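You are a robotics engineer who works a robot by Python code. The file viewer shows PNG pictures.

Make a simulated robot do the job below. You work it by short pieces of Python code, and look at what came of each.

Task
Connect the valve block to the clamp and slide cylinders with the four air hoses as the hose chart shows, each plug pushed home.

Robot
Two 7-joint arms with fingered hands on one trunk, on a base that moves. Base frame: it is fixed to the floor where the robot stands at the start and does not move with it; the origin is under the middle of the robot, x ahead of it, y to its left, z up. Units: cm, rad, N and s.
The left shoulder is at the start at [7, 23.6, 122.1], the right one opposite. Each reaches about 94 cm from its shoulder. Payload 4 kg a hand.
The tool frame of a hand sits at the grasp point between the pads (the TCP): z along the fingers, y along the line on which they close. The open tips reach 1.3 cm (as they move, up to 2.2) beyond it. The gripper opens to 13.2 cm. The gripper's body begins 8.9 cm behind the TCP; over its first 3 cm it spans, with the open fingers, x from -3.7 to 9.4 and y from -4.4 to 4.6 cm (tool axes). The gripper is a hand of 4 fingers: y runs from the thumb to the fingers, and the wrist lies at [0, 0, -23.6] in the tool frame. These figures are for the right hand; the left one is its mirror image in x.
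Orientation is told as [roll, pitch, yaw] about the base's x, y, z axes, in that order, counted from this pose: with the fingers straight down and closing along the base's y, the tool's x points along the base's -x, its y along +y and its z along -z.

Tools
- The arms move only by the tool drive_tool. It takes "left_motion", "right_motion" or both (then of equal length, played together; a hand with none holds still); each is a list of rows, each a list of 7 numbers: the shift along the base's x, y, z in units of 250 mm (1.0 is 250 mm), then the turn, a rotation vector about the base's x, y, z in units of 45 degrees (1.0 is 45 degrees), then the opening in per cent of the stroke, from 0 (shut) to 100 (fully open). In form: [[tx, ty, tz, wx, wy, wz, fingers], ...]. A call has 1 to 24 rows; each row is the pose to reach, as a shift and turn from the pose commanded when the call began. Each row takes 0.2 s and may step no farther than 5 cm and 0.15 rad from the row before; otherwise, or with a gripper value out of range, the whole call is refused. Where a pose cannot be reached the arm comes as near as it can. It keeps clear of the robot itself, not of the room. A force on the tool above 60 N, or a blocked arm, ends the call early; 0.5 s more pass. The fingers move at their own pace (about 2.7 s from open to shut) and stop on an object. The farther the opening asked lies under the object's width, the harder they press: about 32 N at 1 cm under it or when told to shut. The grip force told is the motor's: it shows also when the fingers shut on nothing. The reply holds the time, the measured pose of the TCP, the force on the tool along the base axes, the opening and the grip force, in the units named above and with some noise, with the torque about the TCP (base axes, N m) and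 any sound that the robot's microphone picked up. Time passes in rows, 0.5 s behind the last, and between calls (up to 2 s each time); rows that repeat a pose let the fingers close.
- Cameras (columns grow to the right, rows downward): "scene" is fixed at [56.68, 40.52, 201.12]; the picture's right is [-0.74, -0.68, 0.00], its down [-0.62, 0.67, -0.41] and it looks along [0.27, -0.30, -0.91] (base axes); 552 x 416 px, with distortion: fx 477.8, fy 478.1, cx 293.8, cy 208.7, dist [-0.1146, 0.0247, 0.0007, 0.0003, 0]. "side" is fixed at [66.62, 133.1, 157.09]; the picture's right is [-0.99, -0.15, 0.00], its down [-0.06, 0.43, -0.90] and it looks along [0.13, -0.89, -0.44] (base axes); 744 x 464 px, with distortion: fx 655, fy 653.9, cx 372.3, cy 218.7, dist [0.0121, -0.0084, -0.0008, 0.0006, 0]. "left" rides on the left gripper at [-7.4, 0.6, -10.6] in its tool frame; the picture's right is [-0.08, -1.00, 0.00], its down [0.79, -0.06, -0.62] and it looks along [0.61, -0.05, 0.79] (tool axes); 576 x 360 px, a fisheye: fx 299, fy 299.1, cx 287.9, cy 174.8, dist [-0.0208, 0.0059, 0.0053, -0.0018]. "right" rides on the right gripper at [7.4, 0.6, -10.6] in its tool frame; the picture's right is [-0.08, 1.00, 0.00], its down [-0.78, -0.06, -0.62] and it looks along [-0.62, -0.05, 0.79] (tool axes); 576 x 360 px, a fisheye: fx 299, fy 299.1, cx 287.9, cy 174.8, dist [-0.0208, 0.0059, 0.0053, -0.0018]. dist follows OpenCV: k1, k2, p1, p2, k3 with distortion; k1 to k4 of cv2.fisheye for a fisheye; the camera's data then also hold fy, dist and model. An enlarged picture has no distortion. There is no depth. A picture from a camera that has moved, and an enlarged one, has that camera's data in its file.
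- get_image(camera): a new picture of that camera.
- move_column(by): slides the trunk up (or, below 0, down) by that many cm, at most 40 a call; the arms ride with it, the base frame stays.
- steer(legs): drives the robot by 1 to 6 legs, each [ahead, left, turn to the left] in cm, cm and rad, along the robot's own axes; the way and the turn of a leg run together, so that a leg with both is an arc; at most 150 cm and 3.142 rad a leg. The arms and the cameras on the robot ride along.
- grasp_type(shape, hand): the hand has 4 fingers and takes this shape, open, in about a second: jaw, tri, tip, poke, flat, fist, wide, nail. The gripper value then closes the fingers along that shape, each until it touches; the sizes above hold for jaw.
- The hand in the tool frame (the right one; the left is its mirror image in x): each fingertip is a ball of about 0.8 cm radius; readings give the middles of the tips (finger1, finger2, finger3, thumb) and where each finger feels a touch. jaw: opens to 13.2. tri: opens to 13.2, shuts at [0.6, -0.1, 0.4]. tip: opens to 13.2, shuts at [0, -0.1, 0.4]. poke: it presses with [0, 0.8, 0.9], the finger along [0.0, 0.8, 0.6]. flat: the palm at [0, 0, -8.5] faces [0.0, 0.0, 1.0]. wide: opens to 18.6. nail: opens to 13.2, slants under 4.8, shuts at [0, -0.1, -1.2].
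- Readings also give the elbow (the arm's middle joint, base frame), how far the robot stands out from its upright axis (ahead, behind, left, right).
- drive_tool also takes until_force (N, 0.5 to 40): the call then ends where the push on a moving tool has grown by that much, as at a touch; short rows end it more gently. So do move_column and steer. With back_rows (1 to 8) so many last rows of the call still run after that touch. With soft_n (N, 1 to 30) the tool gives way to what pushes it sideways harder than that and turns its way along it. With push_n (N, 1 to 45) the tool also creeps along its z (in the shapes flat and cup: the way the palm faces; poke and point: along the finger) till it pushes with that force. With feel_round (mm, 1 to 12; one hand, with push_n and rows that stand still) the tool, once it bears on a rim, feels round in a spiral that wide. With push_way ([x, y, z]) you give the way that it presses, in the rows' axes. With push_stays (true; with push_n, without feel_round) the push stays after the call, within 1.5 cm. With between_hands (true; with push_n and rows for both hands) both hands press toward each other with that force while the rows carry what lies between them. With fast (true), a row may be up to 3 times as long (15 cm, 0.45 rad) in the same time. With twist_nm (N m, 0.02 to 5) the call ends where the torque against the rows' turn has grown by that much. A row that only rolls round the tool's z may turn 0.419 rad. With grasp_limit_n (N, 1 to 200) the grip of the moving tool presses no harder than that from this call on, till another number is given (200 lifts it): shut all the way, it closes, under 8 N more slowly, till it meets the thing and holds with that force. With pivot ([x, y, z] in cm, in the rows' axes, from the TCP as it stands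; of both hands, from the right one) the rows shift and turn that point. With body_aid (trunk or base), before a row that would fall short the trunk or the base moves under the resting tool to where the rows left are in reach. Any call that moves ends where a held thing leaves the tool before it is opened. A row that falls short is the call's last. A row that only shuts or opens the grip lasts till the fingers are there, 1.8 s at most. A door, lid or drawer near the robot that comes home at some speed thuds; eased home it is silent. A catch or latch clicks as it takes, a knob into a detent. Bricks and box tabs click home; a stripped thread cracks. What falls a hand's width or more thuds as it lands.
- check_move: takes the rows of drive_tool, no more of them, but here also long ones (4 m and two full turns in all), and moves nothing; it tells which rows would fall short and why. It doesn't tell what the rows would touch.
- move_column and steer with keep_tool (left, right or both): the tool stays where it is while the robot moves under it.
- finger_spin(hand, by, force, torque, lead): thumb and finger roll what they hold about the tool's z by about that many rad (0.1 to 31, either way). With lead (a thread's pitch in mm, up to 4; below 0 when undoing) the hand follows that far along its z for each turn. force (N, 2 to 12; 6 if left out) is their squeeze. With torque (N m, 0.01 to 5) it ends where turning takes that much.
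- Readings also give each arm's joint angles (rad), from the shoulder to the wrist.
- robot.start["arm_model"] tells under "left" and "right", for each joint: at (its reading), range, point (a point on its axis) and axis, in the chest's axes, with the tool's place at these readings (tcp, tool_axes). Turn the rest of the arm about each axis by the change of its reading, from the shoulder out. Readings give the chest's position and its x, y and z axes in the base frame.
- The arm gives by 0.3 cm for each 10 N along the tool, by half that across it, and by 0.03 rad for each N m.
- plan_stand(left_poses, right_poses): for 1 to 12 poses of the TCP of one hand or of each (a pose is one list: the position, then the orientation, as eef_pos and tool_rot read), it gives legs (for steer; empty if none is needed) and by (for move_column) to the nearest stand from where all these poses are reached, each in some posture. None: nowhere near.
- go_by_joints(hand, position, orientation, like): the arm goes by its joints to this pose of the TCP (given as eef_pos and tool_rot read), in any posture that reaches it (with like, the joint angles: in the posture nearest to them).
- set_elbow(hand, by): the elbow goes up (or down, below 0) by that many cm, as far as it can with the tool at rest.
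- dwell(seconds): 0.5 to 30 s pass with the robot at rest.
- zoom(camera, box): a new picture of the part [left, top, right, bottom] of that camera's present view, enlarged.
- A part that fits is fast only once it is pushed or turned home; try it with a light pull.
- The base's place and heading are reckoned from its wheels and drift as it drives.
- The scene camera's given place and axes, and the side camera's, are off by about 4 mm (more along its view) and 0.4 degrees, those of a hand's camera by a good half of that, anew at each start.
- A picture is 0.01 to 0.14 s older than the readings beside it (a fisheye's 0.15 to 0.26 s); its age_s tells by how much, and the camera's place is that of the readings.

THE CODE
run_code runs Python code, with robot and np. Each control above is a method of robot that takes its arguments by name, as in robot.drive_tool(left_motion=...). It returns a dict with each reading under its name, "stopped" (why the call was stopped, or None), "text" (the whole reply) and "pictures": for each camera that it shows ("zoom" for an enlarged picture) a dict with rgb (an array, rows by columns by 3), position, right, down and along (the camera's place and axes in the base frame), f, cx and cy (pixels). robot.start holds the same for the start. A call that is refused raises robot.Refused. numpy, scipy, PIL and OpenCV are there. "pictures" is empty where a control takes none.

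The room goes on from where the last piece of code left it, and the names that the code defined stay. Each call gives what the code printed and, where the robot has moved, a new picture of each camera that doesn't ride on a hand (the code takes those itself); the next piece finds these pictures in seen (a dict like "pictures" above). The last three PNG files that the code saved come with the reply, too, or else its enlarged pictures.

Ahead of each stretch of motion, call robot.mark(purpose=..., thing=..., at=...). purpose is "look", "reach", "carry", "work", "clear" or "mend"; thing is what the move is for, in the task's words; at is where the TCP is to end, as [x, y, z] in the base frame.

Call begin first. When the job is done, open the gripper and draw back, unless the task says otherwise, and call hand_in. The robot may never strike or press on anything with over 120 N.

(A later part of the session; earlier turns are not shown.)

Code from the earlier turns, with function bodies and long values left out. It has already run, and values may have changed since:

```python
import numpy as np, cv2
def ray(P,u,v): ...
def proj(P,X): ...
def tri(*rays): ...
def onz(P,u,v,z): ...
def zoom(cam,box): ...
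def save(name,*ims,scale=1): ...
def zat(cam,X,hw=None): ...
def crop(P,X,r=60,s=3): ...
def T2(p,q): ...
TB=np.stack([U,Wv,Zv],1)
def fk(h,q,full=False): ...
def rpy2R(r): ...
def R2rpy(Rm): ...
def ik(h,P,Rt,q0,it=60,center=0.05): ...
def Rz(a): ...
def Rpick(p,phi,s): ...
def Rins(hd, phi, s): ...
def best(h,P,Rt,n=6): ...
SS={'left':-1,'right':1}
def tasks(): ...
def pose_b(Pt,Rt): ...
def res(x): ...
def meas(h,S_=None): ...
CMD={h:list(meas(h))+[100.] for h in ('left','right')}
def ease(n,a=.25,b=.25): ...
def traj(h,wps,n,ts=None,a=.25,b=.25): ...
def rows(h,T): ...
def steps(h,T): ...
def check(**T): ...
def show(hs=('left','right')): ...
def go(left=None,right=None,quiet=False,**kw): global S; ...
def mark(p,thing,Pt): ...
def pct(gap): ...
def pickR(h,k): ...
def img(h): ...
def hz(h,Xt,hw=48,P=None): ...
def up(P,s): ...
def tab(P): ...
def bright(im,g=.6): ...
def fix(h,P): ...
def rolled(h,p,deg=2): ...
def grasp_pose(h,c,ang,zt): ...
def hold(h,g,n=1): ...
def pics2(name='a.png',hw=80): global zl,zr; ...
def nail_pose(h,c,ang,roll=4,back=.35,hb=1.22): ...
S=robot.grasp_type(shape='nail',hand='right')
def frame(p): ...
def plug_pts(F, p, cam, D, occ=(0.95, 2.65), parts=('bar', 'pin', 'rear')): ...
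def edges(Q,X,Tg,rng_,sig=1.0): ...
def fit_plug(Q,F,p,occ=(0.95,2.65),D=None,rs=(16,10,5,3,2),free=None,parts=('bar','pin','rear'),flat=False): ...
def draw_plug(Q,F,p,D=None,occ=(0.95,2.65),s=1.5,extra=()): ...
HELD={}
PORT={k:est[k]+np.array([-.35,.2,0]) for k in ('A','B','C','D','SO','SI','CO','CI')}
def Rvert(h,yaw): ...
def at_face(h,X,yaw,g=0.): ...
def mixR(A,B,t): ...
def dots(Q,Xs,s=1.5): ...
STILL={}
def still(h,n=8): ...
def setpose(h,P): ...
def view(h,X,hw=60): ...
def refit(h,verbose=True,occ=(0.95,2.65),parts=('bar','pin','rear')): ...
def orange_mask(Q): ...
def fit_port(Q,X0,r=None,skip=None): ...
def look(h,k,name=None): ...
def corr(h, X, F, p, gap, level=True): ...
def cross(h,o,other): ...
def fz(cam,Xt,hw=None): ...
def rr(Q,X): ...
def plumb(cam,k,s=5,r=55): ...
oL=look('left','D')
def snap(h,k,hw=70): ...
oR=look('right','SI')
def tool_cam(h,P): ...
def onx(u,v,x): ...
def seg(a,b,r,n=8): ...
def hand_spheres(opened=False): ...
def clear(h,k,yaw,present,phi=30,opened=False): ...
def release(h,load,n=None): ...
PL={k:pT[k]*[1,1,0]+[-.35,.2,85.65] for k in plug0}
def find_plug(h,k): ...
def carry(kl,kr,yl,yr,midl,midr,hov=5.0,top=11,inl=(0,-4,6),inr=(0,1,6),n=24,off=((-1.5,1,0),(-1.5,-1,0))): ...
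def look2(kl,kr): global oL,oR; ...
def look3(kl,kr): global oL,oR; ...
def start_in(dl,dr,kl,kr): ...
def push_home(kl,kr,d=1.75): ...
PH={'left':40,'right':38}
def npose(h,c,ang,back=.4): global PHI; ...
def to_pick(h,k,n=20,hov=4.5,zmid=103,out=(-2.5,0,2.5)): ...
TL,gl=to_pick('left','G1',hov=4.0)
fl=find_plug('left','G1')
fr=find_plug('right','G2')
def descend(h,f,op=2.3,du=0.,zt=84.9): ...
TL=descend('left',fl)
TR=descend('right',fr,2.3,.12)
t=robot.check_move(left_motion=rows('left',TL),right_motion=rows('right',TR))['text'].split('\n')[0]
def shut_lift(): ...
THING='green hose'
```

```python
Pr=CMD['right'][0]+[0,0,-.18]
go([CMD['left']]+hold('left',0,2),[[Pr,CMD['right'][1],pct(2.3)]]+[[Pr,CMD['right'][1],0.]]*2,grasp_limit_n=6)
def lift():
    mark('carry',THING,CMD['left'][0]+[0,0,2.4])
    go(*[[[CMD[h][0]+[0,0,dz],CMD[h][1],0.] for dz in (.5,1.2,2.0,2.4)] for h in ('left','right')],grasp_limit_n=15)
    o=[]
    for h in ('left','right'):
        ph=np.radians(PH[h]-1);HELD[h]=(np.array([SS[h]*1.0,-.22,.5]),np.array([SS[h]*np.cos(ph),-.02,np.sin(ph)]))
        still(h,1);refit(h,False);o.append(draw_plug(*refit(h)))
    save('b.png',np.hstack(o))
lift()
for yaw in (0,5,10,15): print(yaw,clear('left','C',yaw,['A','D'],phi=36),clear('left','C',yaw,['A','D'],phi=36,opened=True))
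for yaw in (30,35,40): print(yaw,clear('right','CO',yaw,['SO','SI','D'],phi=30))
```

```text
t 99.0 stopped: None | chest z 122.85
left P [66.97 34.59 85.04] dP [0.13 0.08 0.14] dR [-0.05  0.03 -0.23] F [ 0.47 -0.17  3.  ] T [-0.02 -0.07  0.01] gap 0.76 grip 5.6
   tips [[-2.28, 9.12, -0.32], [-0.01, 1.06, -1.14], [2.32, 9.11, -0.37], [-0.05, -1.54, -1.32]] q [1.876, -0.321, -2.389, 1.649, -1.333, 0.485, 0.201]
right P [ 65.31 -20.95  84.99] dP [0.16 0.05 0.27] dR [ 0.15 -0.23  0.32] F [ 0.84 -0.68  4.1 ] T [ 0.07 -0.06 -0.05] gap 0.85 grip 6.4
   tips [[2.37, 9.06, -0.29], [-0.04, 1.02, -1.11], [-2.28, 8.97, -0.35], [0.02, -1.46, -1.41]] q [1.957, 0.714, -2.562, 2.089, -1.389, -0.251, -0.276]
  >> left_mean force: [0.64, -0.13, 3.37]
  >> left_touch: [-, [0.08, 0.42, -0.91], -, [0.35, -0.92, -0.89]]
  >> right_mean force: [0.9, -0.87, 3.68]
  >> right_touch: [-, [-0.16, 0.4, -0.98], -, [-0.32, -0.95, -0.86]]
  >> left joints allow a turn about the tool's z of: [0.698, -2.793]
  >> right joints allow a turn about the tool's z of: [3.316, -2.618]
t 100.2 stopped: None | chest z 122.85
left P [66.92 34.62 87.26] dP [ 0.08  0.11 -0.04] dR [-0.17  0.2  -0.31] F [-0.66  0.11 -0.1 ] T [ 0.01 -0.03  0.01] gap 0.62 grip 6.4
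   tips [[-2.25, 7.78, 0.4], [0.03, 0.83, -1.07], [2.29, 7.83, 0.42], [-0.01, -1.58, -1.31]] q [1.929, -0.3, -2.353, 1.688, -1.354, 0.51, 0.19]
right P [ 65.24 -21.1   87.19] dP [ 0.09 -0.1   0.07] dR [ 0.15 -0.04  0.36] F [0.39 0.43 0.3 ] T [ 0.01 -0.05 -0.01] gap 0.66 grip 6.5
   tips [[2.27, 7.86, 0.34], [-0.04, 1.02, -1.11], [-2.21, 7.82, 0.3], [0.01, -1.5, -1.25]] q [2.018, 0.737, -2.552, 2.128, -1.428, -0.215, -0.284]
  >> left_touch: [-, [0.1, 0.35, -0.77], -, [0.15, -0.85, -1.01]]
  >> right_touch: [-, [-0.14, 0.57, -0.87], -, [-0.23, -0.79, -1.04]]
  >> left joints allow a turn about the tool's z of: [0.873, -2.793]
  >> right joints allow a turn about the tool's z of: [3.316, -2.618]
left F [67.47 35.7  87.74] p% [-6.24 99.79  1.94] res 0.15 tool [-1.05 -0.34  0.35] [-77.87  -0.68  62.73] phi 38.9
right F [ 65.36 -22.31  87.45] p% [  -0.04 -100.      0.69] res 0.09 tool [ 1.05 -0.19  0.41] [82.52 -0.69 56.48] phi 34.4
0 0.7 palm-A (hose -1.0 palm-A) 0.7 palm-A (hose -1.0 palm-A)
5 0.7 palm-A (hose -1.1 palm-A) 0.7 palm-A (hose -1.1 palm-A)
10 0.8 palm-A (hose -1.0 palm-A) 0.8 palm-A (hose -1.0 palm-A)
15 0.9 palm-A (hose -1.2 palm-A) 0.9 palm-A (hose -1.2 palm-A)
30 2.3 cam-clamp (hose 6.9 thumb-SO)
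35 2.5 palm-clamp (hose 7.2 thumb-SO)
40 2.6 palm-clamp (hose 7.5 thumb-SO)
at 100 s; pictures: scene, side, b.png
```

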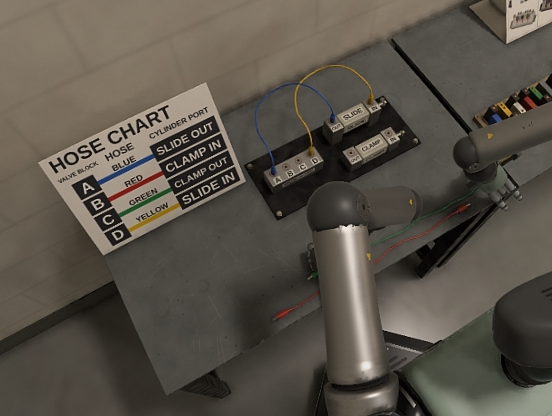

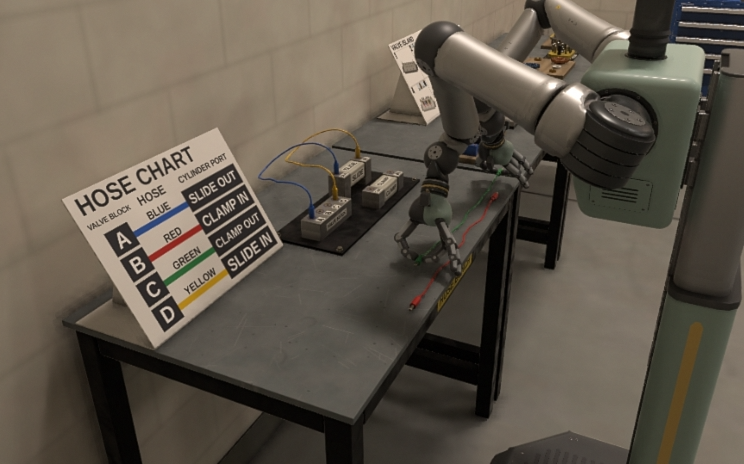

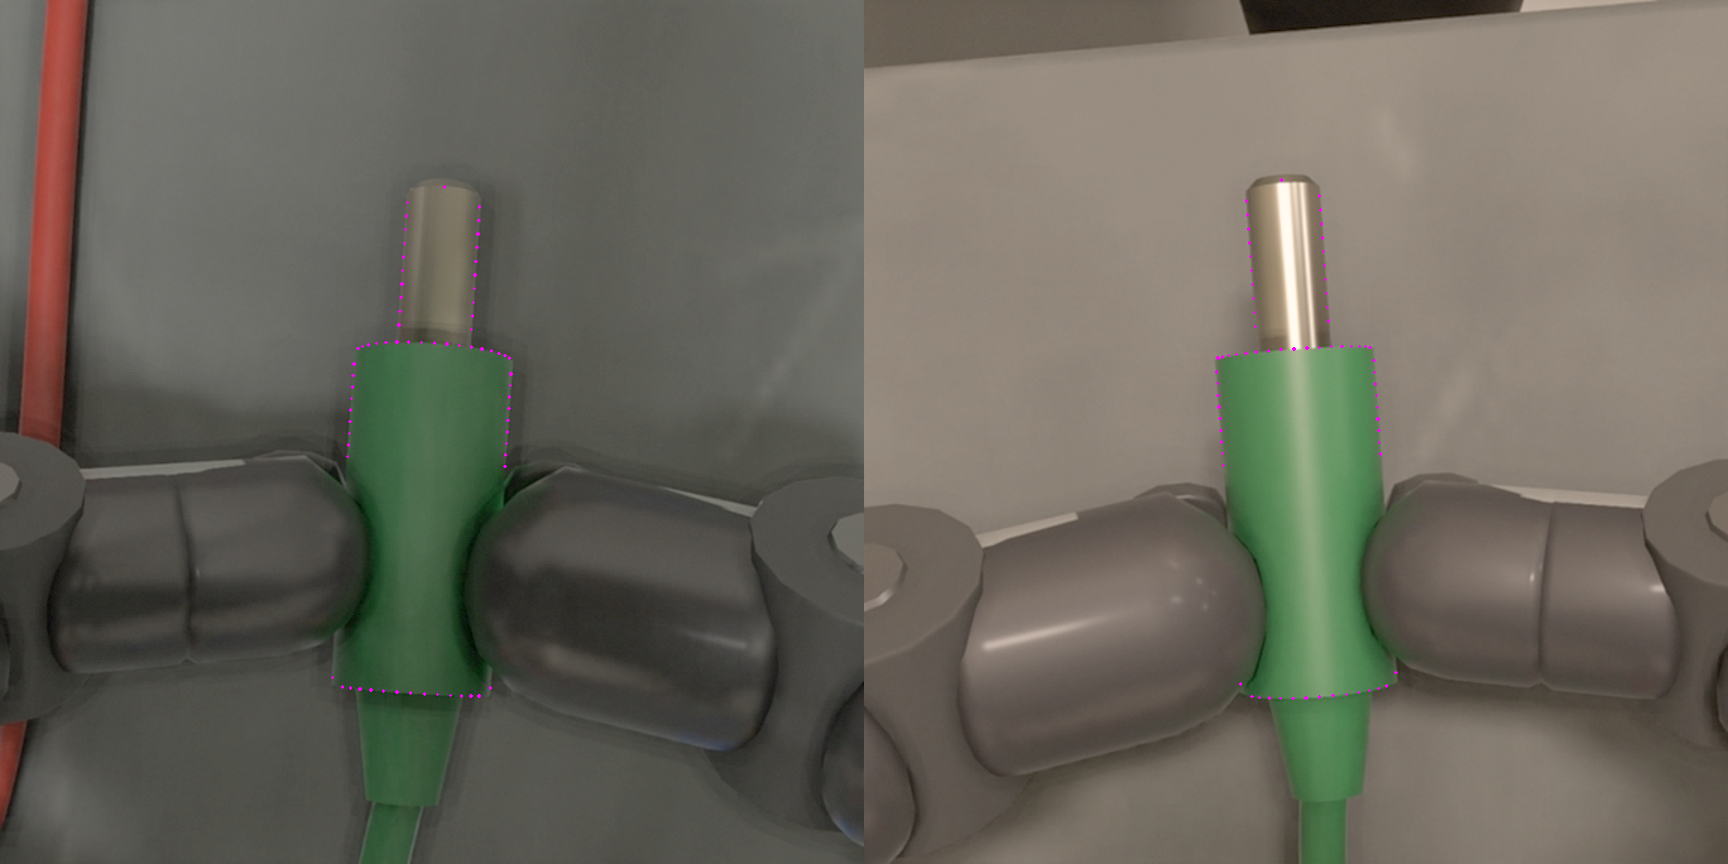

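```python
for k,v in (('B',[95.62,26.72]),('C',[95.68,22.85]),('CO',[90.8,9.8]),('CI',[90.75,-2.43])): PORT[k]=np.array(v+[90.4])
TL,TR=carry('C','CO',15,35,[76,29,104],[74,-7,104],inl=(0,-1,6),inr=(0,3.5,6),off=((-1.5,1,0),(-1.5,-1,0)))
t=robot.check_move(left_motion=rows('left',TL),right_motion=rows('right',TR))['text'].split('\n')[0];print(t,steps('left',TL),steps('right',TR))
if t.startswith('every'):
    mark('carry','green hose',TL[-1][0]);go(TL,TR);look2('C','CO')
```

```text
[55, 55, 54, 52, 50, 48, 46, 44, 42, 40, 38, 35, 32, 29, 25, 21, 18, 16, 15, 14, 14, 13, 13, 13]
every row is in reach (np.float64(3.27), 0.101) (np.float64(3.88), 0.106)
t 105.5 stopped: None | chest z 122.89
left P [95.43 22.55 96.58] dP [-0.03  0.16  0.14] dR [ 0.18 -0.09 -0.35] F [0.36 0.53 0.5 ] T [ 0.01 -0.05  0.03] gap 0.55 grip 7.5
   tips [[-2.25, 7.78, 0.4], [0.07, 0.92, -1.01], [2.29, 7.83, 0.42], [-0.01, -1.58, -1.31]] q [1.672, 0.492, -1.979, 1.316, -0.347, 0.473, -0.162]
right P [91.   10.15 96.6 ] dP [0.21 0.03 0.1 ] dR [-0.31 -0.38 -0.01] F [ 0.74 -1.03 -0.8 ] T [-0.03 -0.02  0.01] gap 0.44 grip 6.9
   tips [[2.28, 7.69, 0.45], [-0.07, 1.01, -0.99], [-2.21, 7.82, 0.3], [0.04, -1.38, -1.2]] q [1.726, 0.963, -2.063, 1.794, -0.23, 0.124, -0.08]
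  >> left_touch: [-, [-0.01, 0.41, -0.73], -, [0.15, -0.77, -0.91]]
  >> right_touch: [-, [0.02, 0.53, -0.71], -, [-0.06, -0.74, -0.83]]
  >> left joints allow a turn about the tool's z of: [3.142, -3.84]
  >> right joints allow a turn about the tool's z of: [3.316, -3.142]
left F [95.86 22.78 95.46] p% [ -0.75   1.86 -99.98] res 0.15 tool [-1.03 -0.31  0.39] [-79.01  -0.22  61.29] phi 37.8
   C port [95.69 22.77 90.3 ] res 0.26 | port-tip [-0.16 -0.04 -3.74] | tool [95.65 22.37 96.51] cmd [95.46 22.39 96.44] sd [0. 0. 0.]
right F [90.86  9.89 95.64] p% [ -1.36  -4.96 -99.87] res 0.08 tool [ 1.08 -0.19  0.45] [85.09 -1.49 52.51] phi 31.7
   CO port [90.72  9.89 90.41] res 0.09 | port-tip [-0.12  0.07 -3.81] | tool [90.84 10.19 96.79] cmd [90.79 10.11 96.5 ] sd [0. 0. 0.]
at 105 s; pictures: scene, side, a.png, b.png, c.png
```

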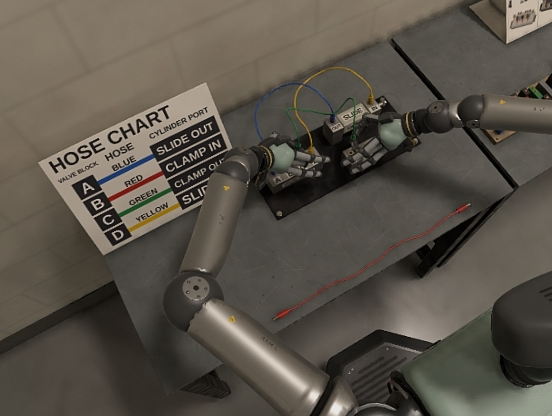

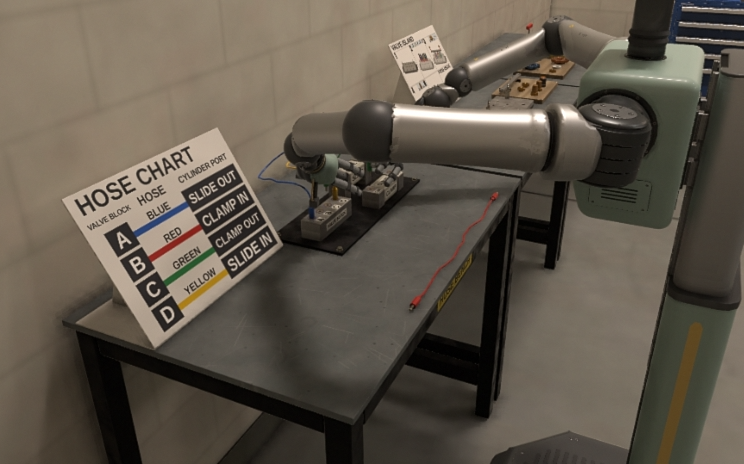

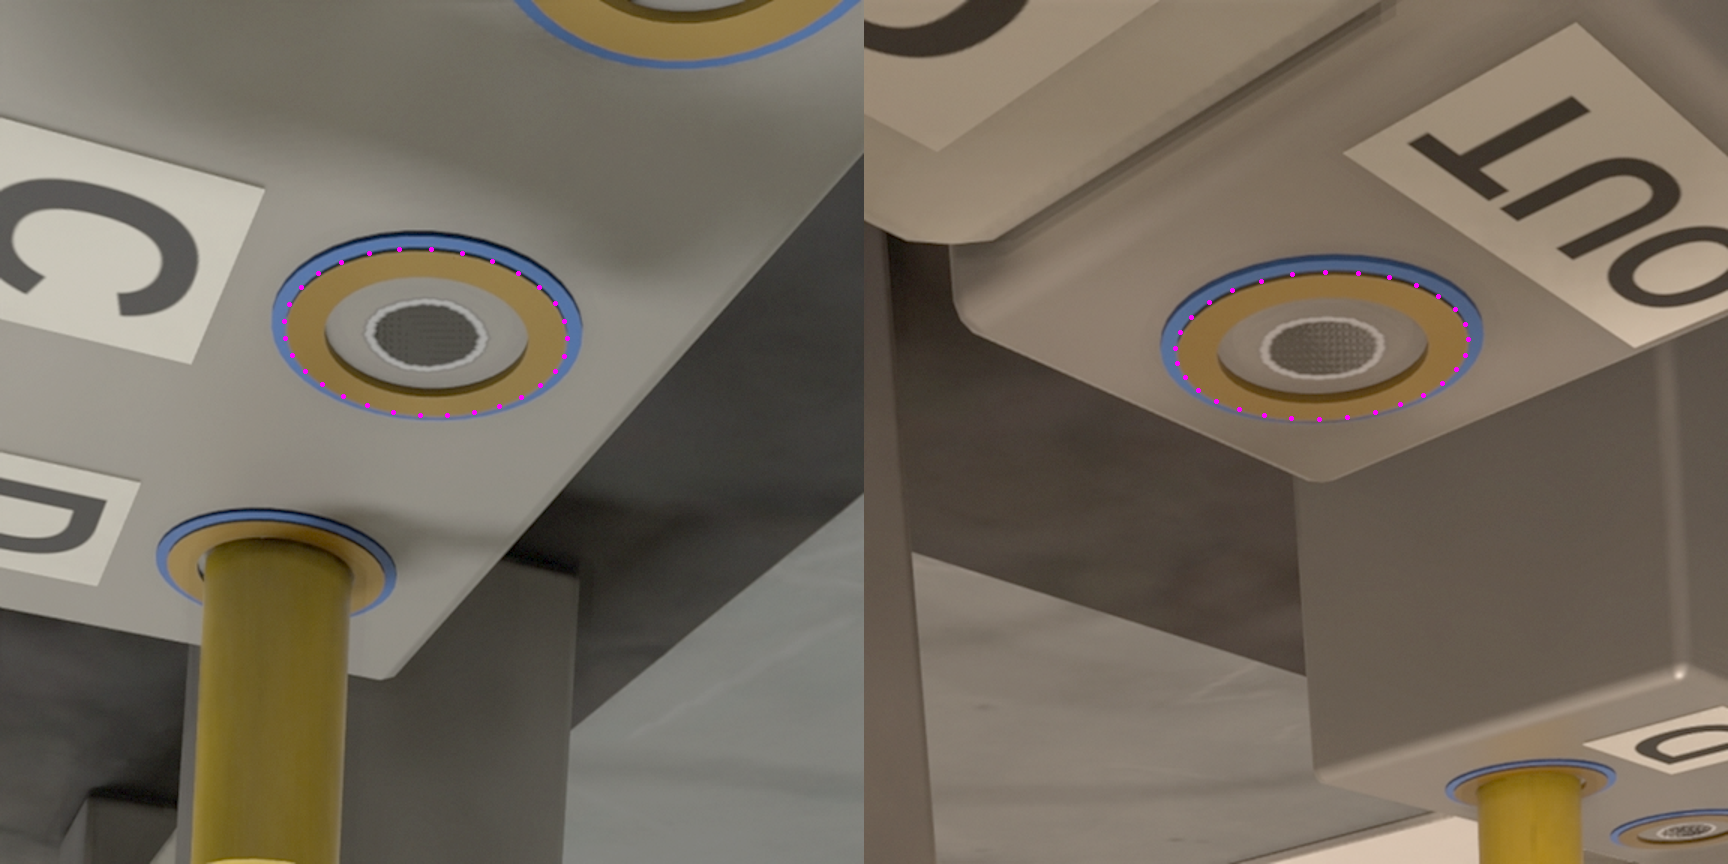

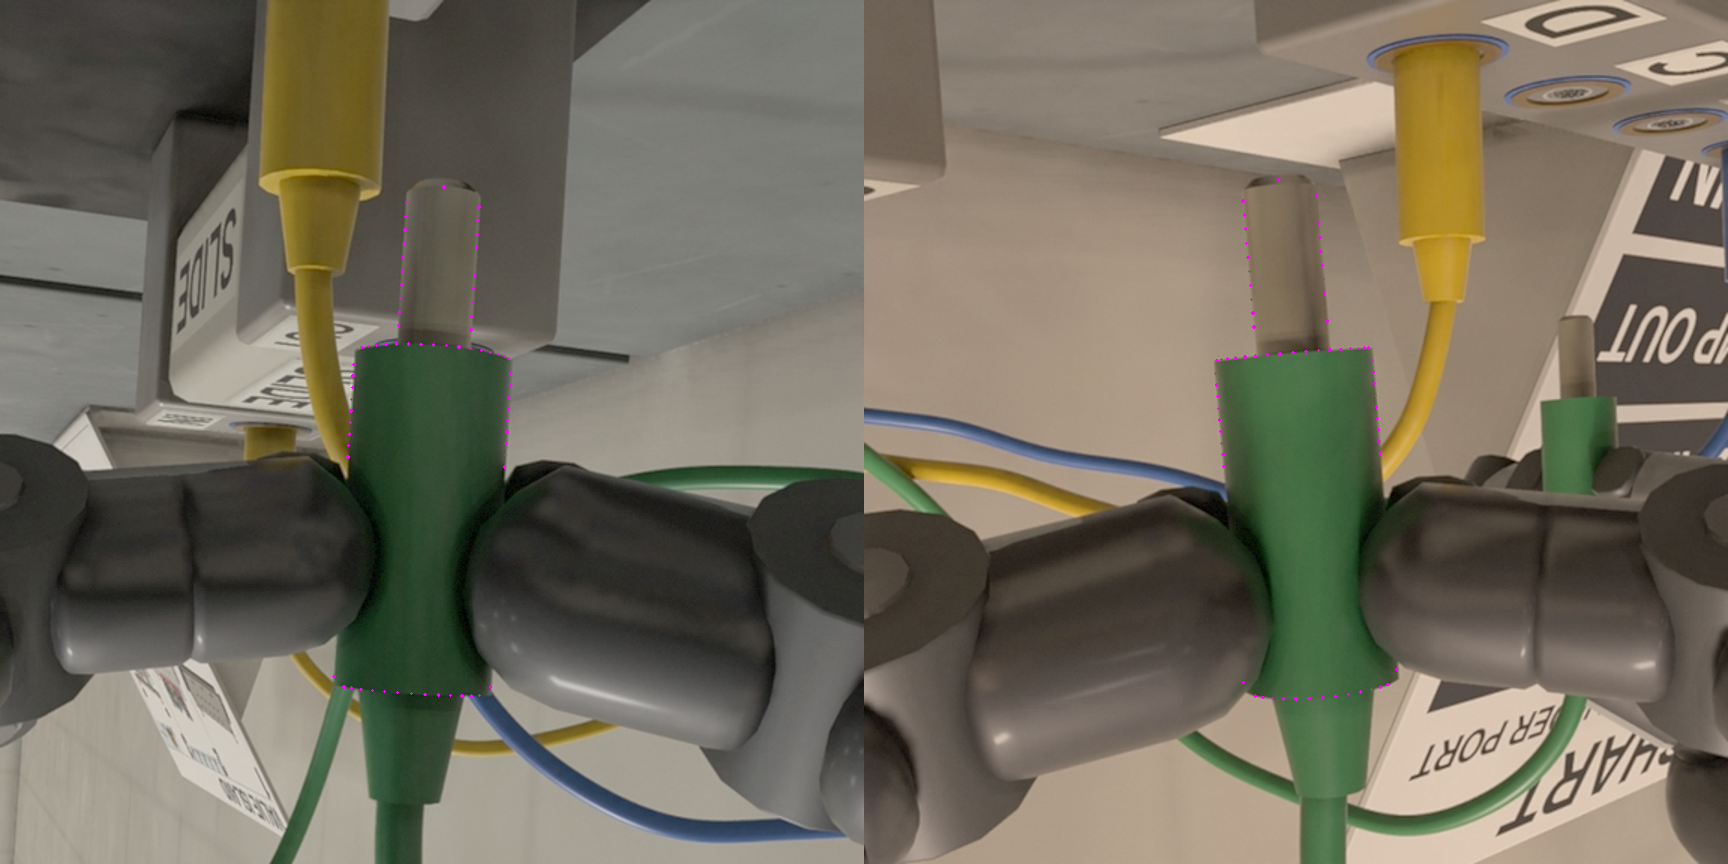

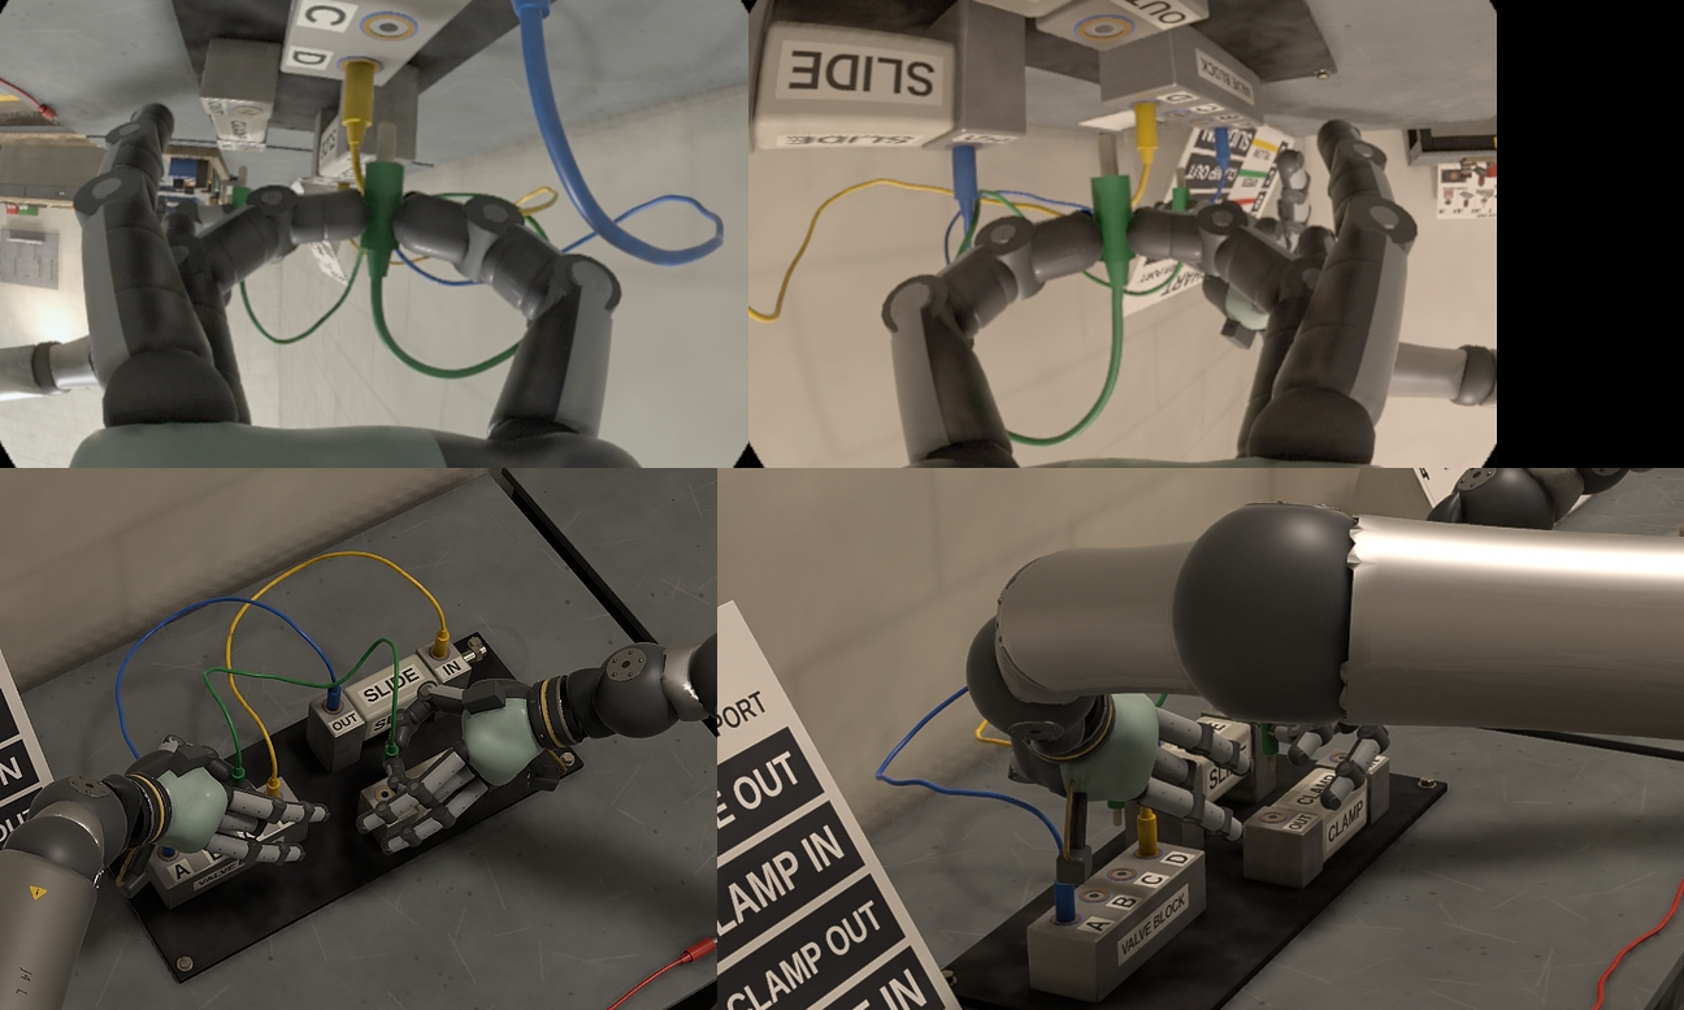

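```python
eL=corr('left',*oL[:3],.7);eR=corr('right',*oR[:3],.7)
mark('carry','green hose',eL[0])
go(traj('left',[eL],4),traj('right',[eR],4))
look3('C','CO')
save('b.png',np.hstack([plumb('scene','C',7,60)[0],plumb('scene','CO',7,60)[0]]),np.hstack([bright(zoom('side',[280,170,370,240])['rgb'][:360]),bright(STILL['left']['full']['rgb'])]))
```

```text
t 106.7 stopped: None | chest z 122.89
left P [95.31 22.66 93.57] dP [0.03 0.26 0.16] dR [-0.11 -0.15  0.02] F [-0.43  0.71 -0.5 ] T [ 0.05  0.03 -0.03] gap 0.55 grip 7.1
   tips [[-2.25, 7.78, 0.4], [0.07, 0.92, -1.01], [2.29, 7.83, 0.42], [-0.01, -1.58, -1.31]] q [1.604, 0.496, -1.976, 1.302, -0.298, 0.452, -0.195]
right P [90.61 10.18 93.67] dP [-0.03  0.13  0.27] dR [-0.24 -0.37 -0.07] F [-0.07 -0.44 -0.7 ] T [ 0.01 -0.02 -0.02] gap 0.44 grip 6.5
   tips [[2.28, 7.69, 0.45], [-0.07, 1.01, -0.99], [-2.21, 7.82, 0.3], [0.04, -1.38, -1.2]] q [1.623, 0.967, -2.059, 1.759, -0.119, 0.138, -0.131]
  >> left_touch: [-, [0.05, 0.41, -0.85], -, [0.05, -0.75, -0.92]]
  >> right_touch: [-, [0.01, 0.54, -0.73], -, [0.01, -0.85, -0.78]]
  >> left joints allow a turn about the tool's z of: [3.142, -4.014]
  >> right joints allow a turn about the tool's z of: [3.316, -2.967]
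left F [95.52 22.77 92.5 ] p% [   0.3     0.35 -100.  ] res 0.27 tool [-1.04 -0.31  0.4 ] [-79.23  -0.63  61.  ] phi 37.6
   C port [95.58 22.7  90.42] res 0.08 | port-tip [ 0.06 -0.07 -0.67] | tool [95.31 22.38 93.57] cmd [95.28 22.4  93.41] sd [0.01 0.   0.01]
right F [90.78 10.09 92.56] p% [  -0.12   -0.08 -100.  ] res 0.07 tool [ 1.09 -0.19  0.45] [85.34 -1.58 52.1 ] phi 31.4
   CO port [90.81 10.16 90.56] res 0.43 | port-tip [ 0.04  0.08 -0.58] | tool [90.74 10.34 93.72] cmd [90.64 10.06 93.4 ] sd [0. 0. 0.]
at 107 s; pictures: scene, side, a.png, c.png, b.png
```

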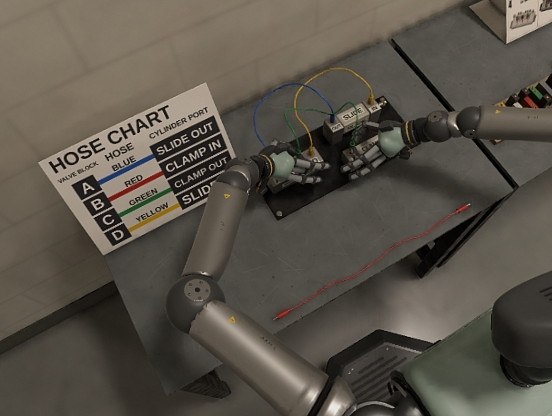

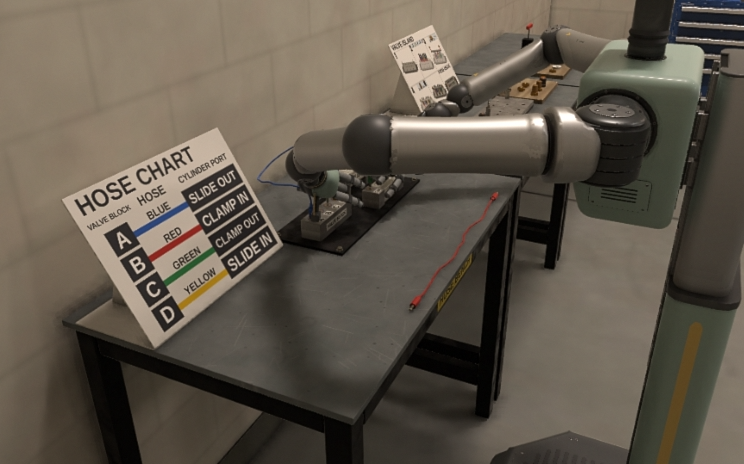

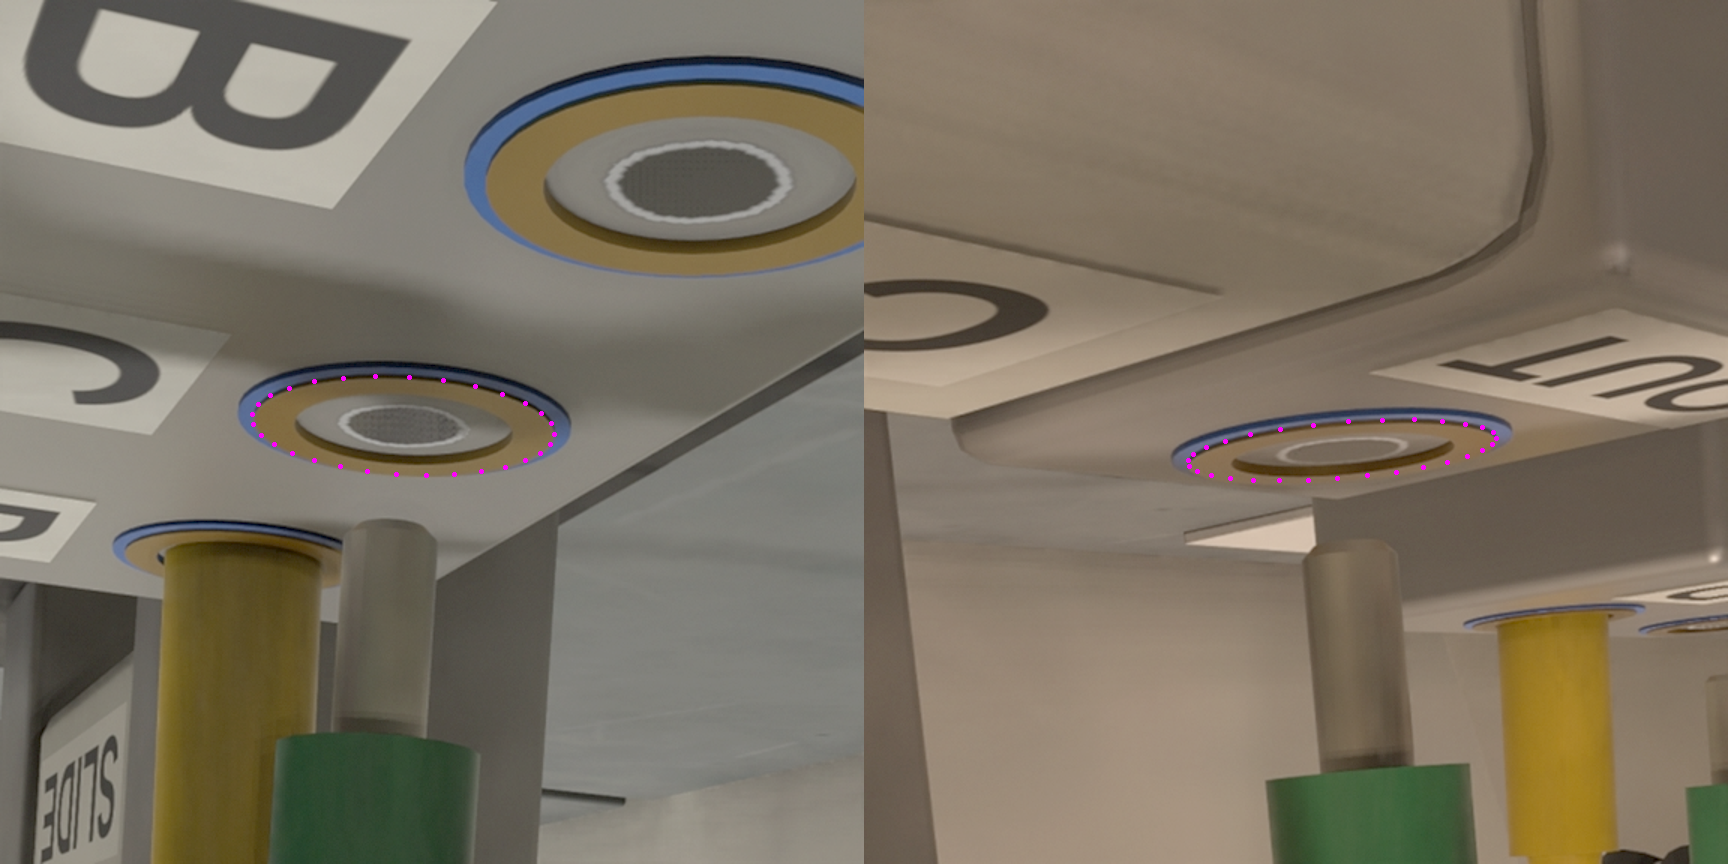

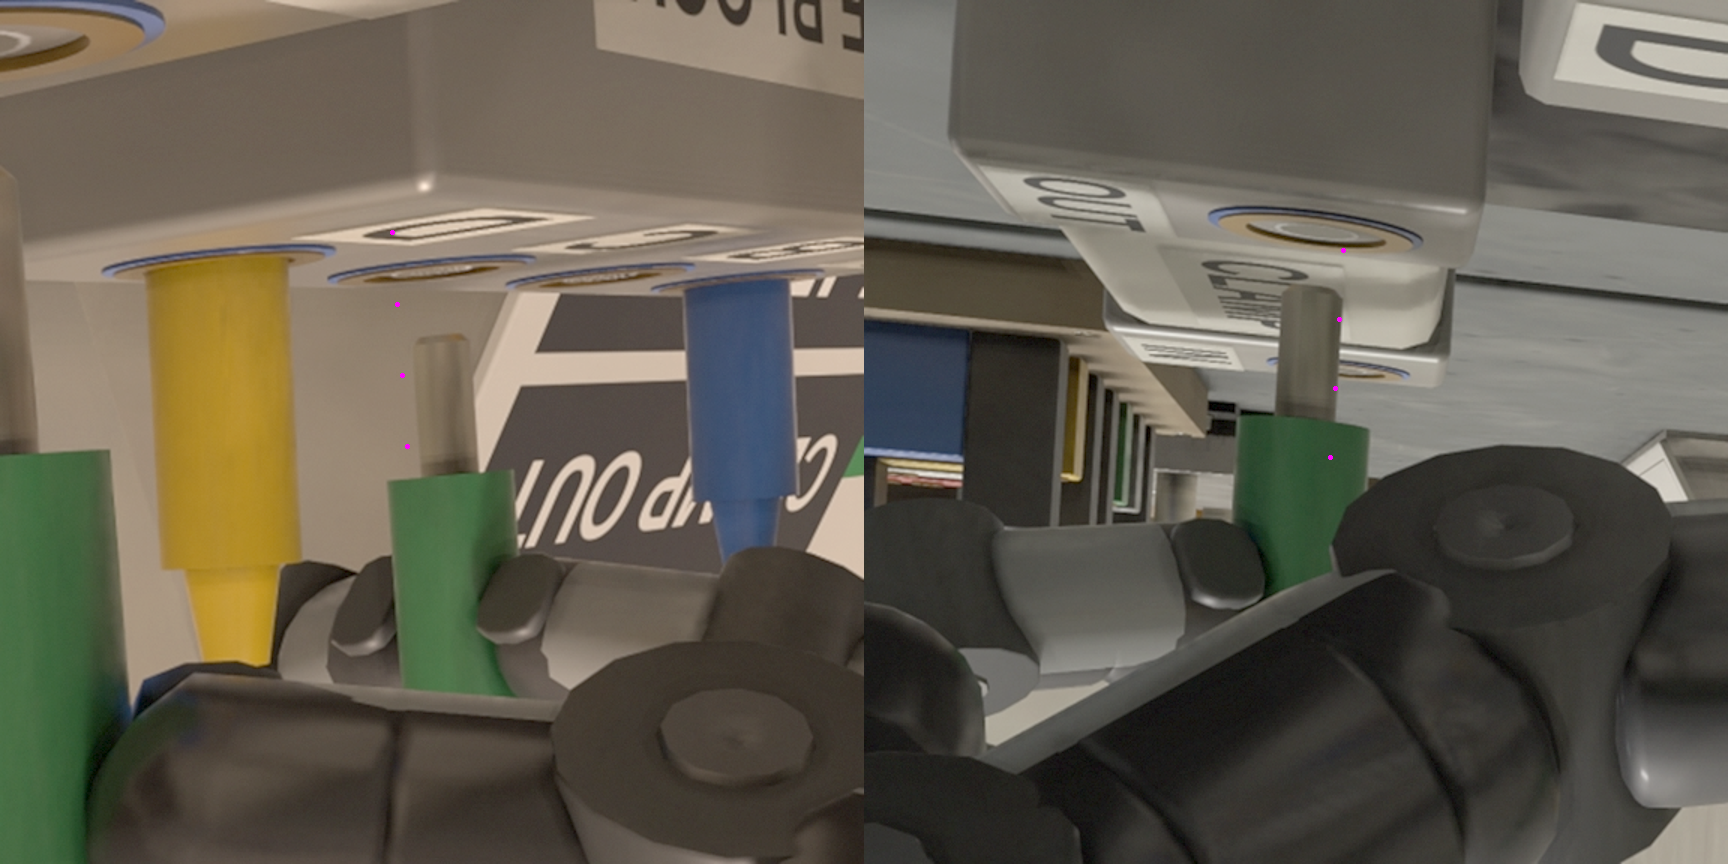

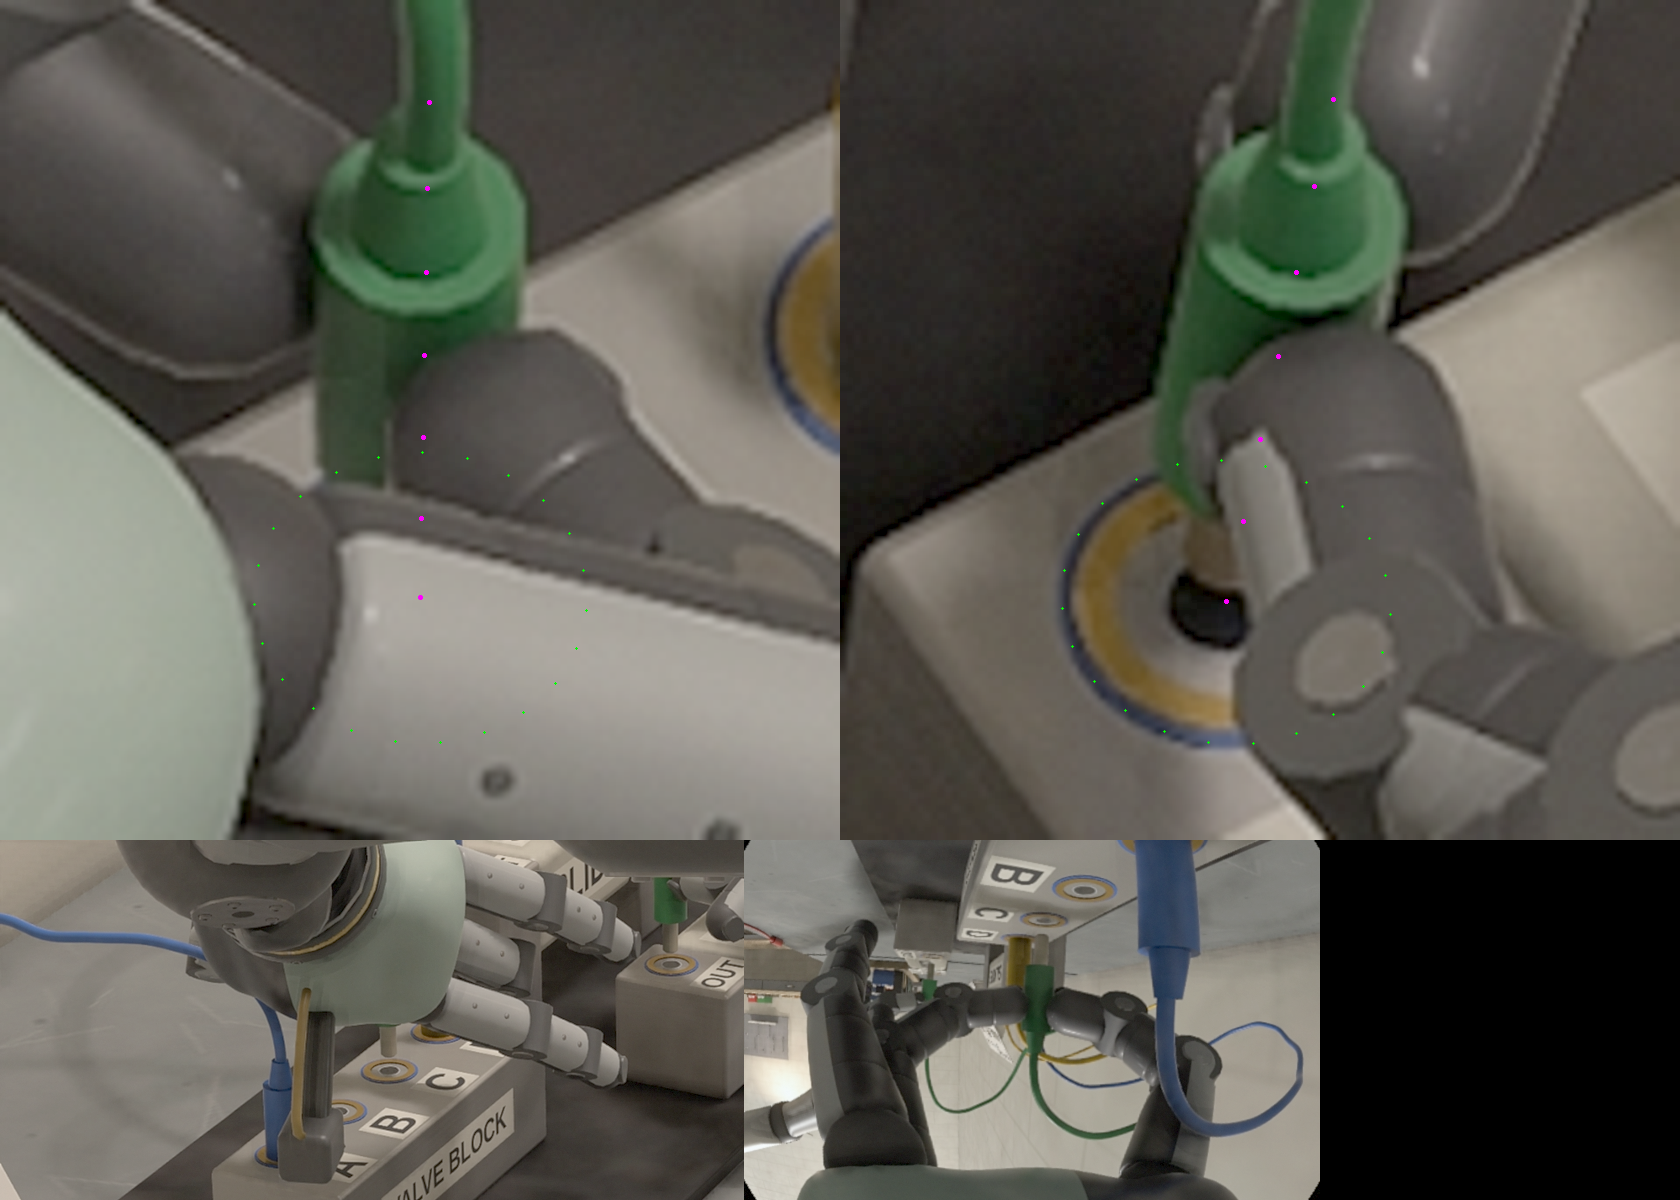

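```python
mark('work','green plugs into C and CLAMP OUT',CMD['left'][0]-[0,0,2.2])
ok=start_in((.06,-.04),(.01,.02),'C','CO');print(ok)
save('b.png',np.hstack([bright(zoom('side',[280,170,370,240])['rgb'][:360]),bright(STILL['left']['full']['rgb'])]))
```

```text
t 108.7 stopped: None | chest z 122.94
left P [95.43 22.48 92.35] dP [0.09 0.13 0.26] dR [-0.09 -0.22 -0.12] F [-0.89  1.19  4.6 ] T [ 0.08  0.01 -0.02] gap 0.51 grip 14.8
   tips [[-2.25, 7.78, 0.4], [0.07, 0.92, -1.01], [2.29, 7.83, 0.42], [-0.01, -1.58, -1.31]] q [1.581, 0.482, -1.979, 1.276, -0.288, 0.456, -0.209]
right P [90.77 10.19 92.39] dP [0.12 0.11 0.22] dR [-0.25 -0.47  0.01] F [-1.41 -0.85  2.8 ] T [-0.04  0.04  0.01] gap 0.54 grip 13.4
   tips [[2.32, 7.77, 0.43], [-0.07, 1.01, -0.99], [-2.21, 7.82, 0.3], [-0.09, -1.37, -1.26]] q [1.595, 0.953, -2.059, 1.737, -0.099, 0.14, -0.143]
  >> left_touch: [-, [-0.14, 0.41, -0.59], -, [0.01, -0.82, -0.67]]
  >> right_touch: [-, [0.19, 0.51, -0.63], -, [0.07, -0.8, -0.71]]
  >> left joints allow a turn about the tool's z of: [3.142, -4.189]
  >> right joints allow a turn about the tool's z of: [3.316, -2.967]
left went 1.22 of 1.32 Fz 4.6
right went 1.28 of 1.23 Fz 2.8
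True
at 109 s; pictures: scene, side, a.png, b.png
```

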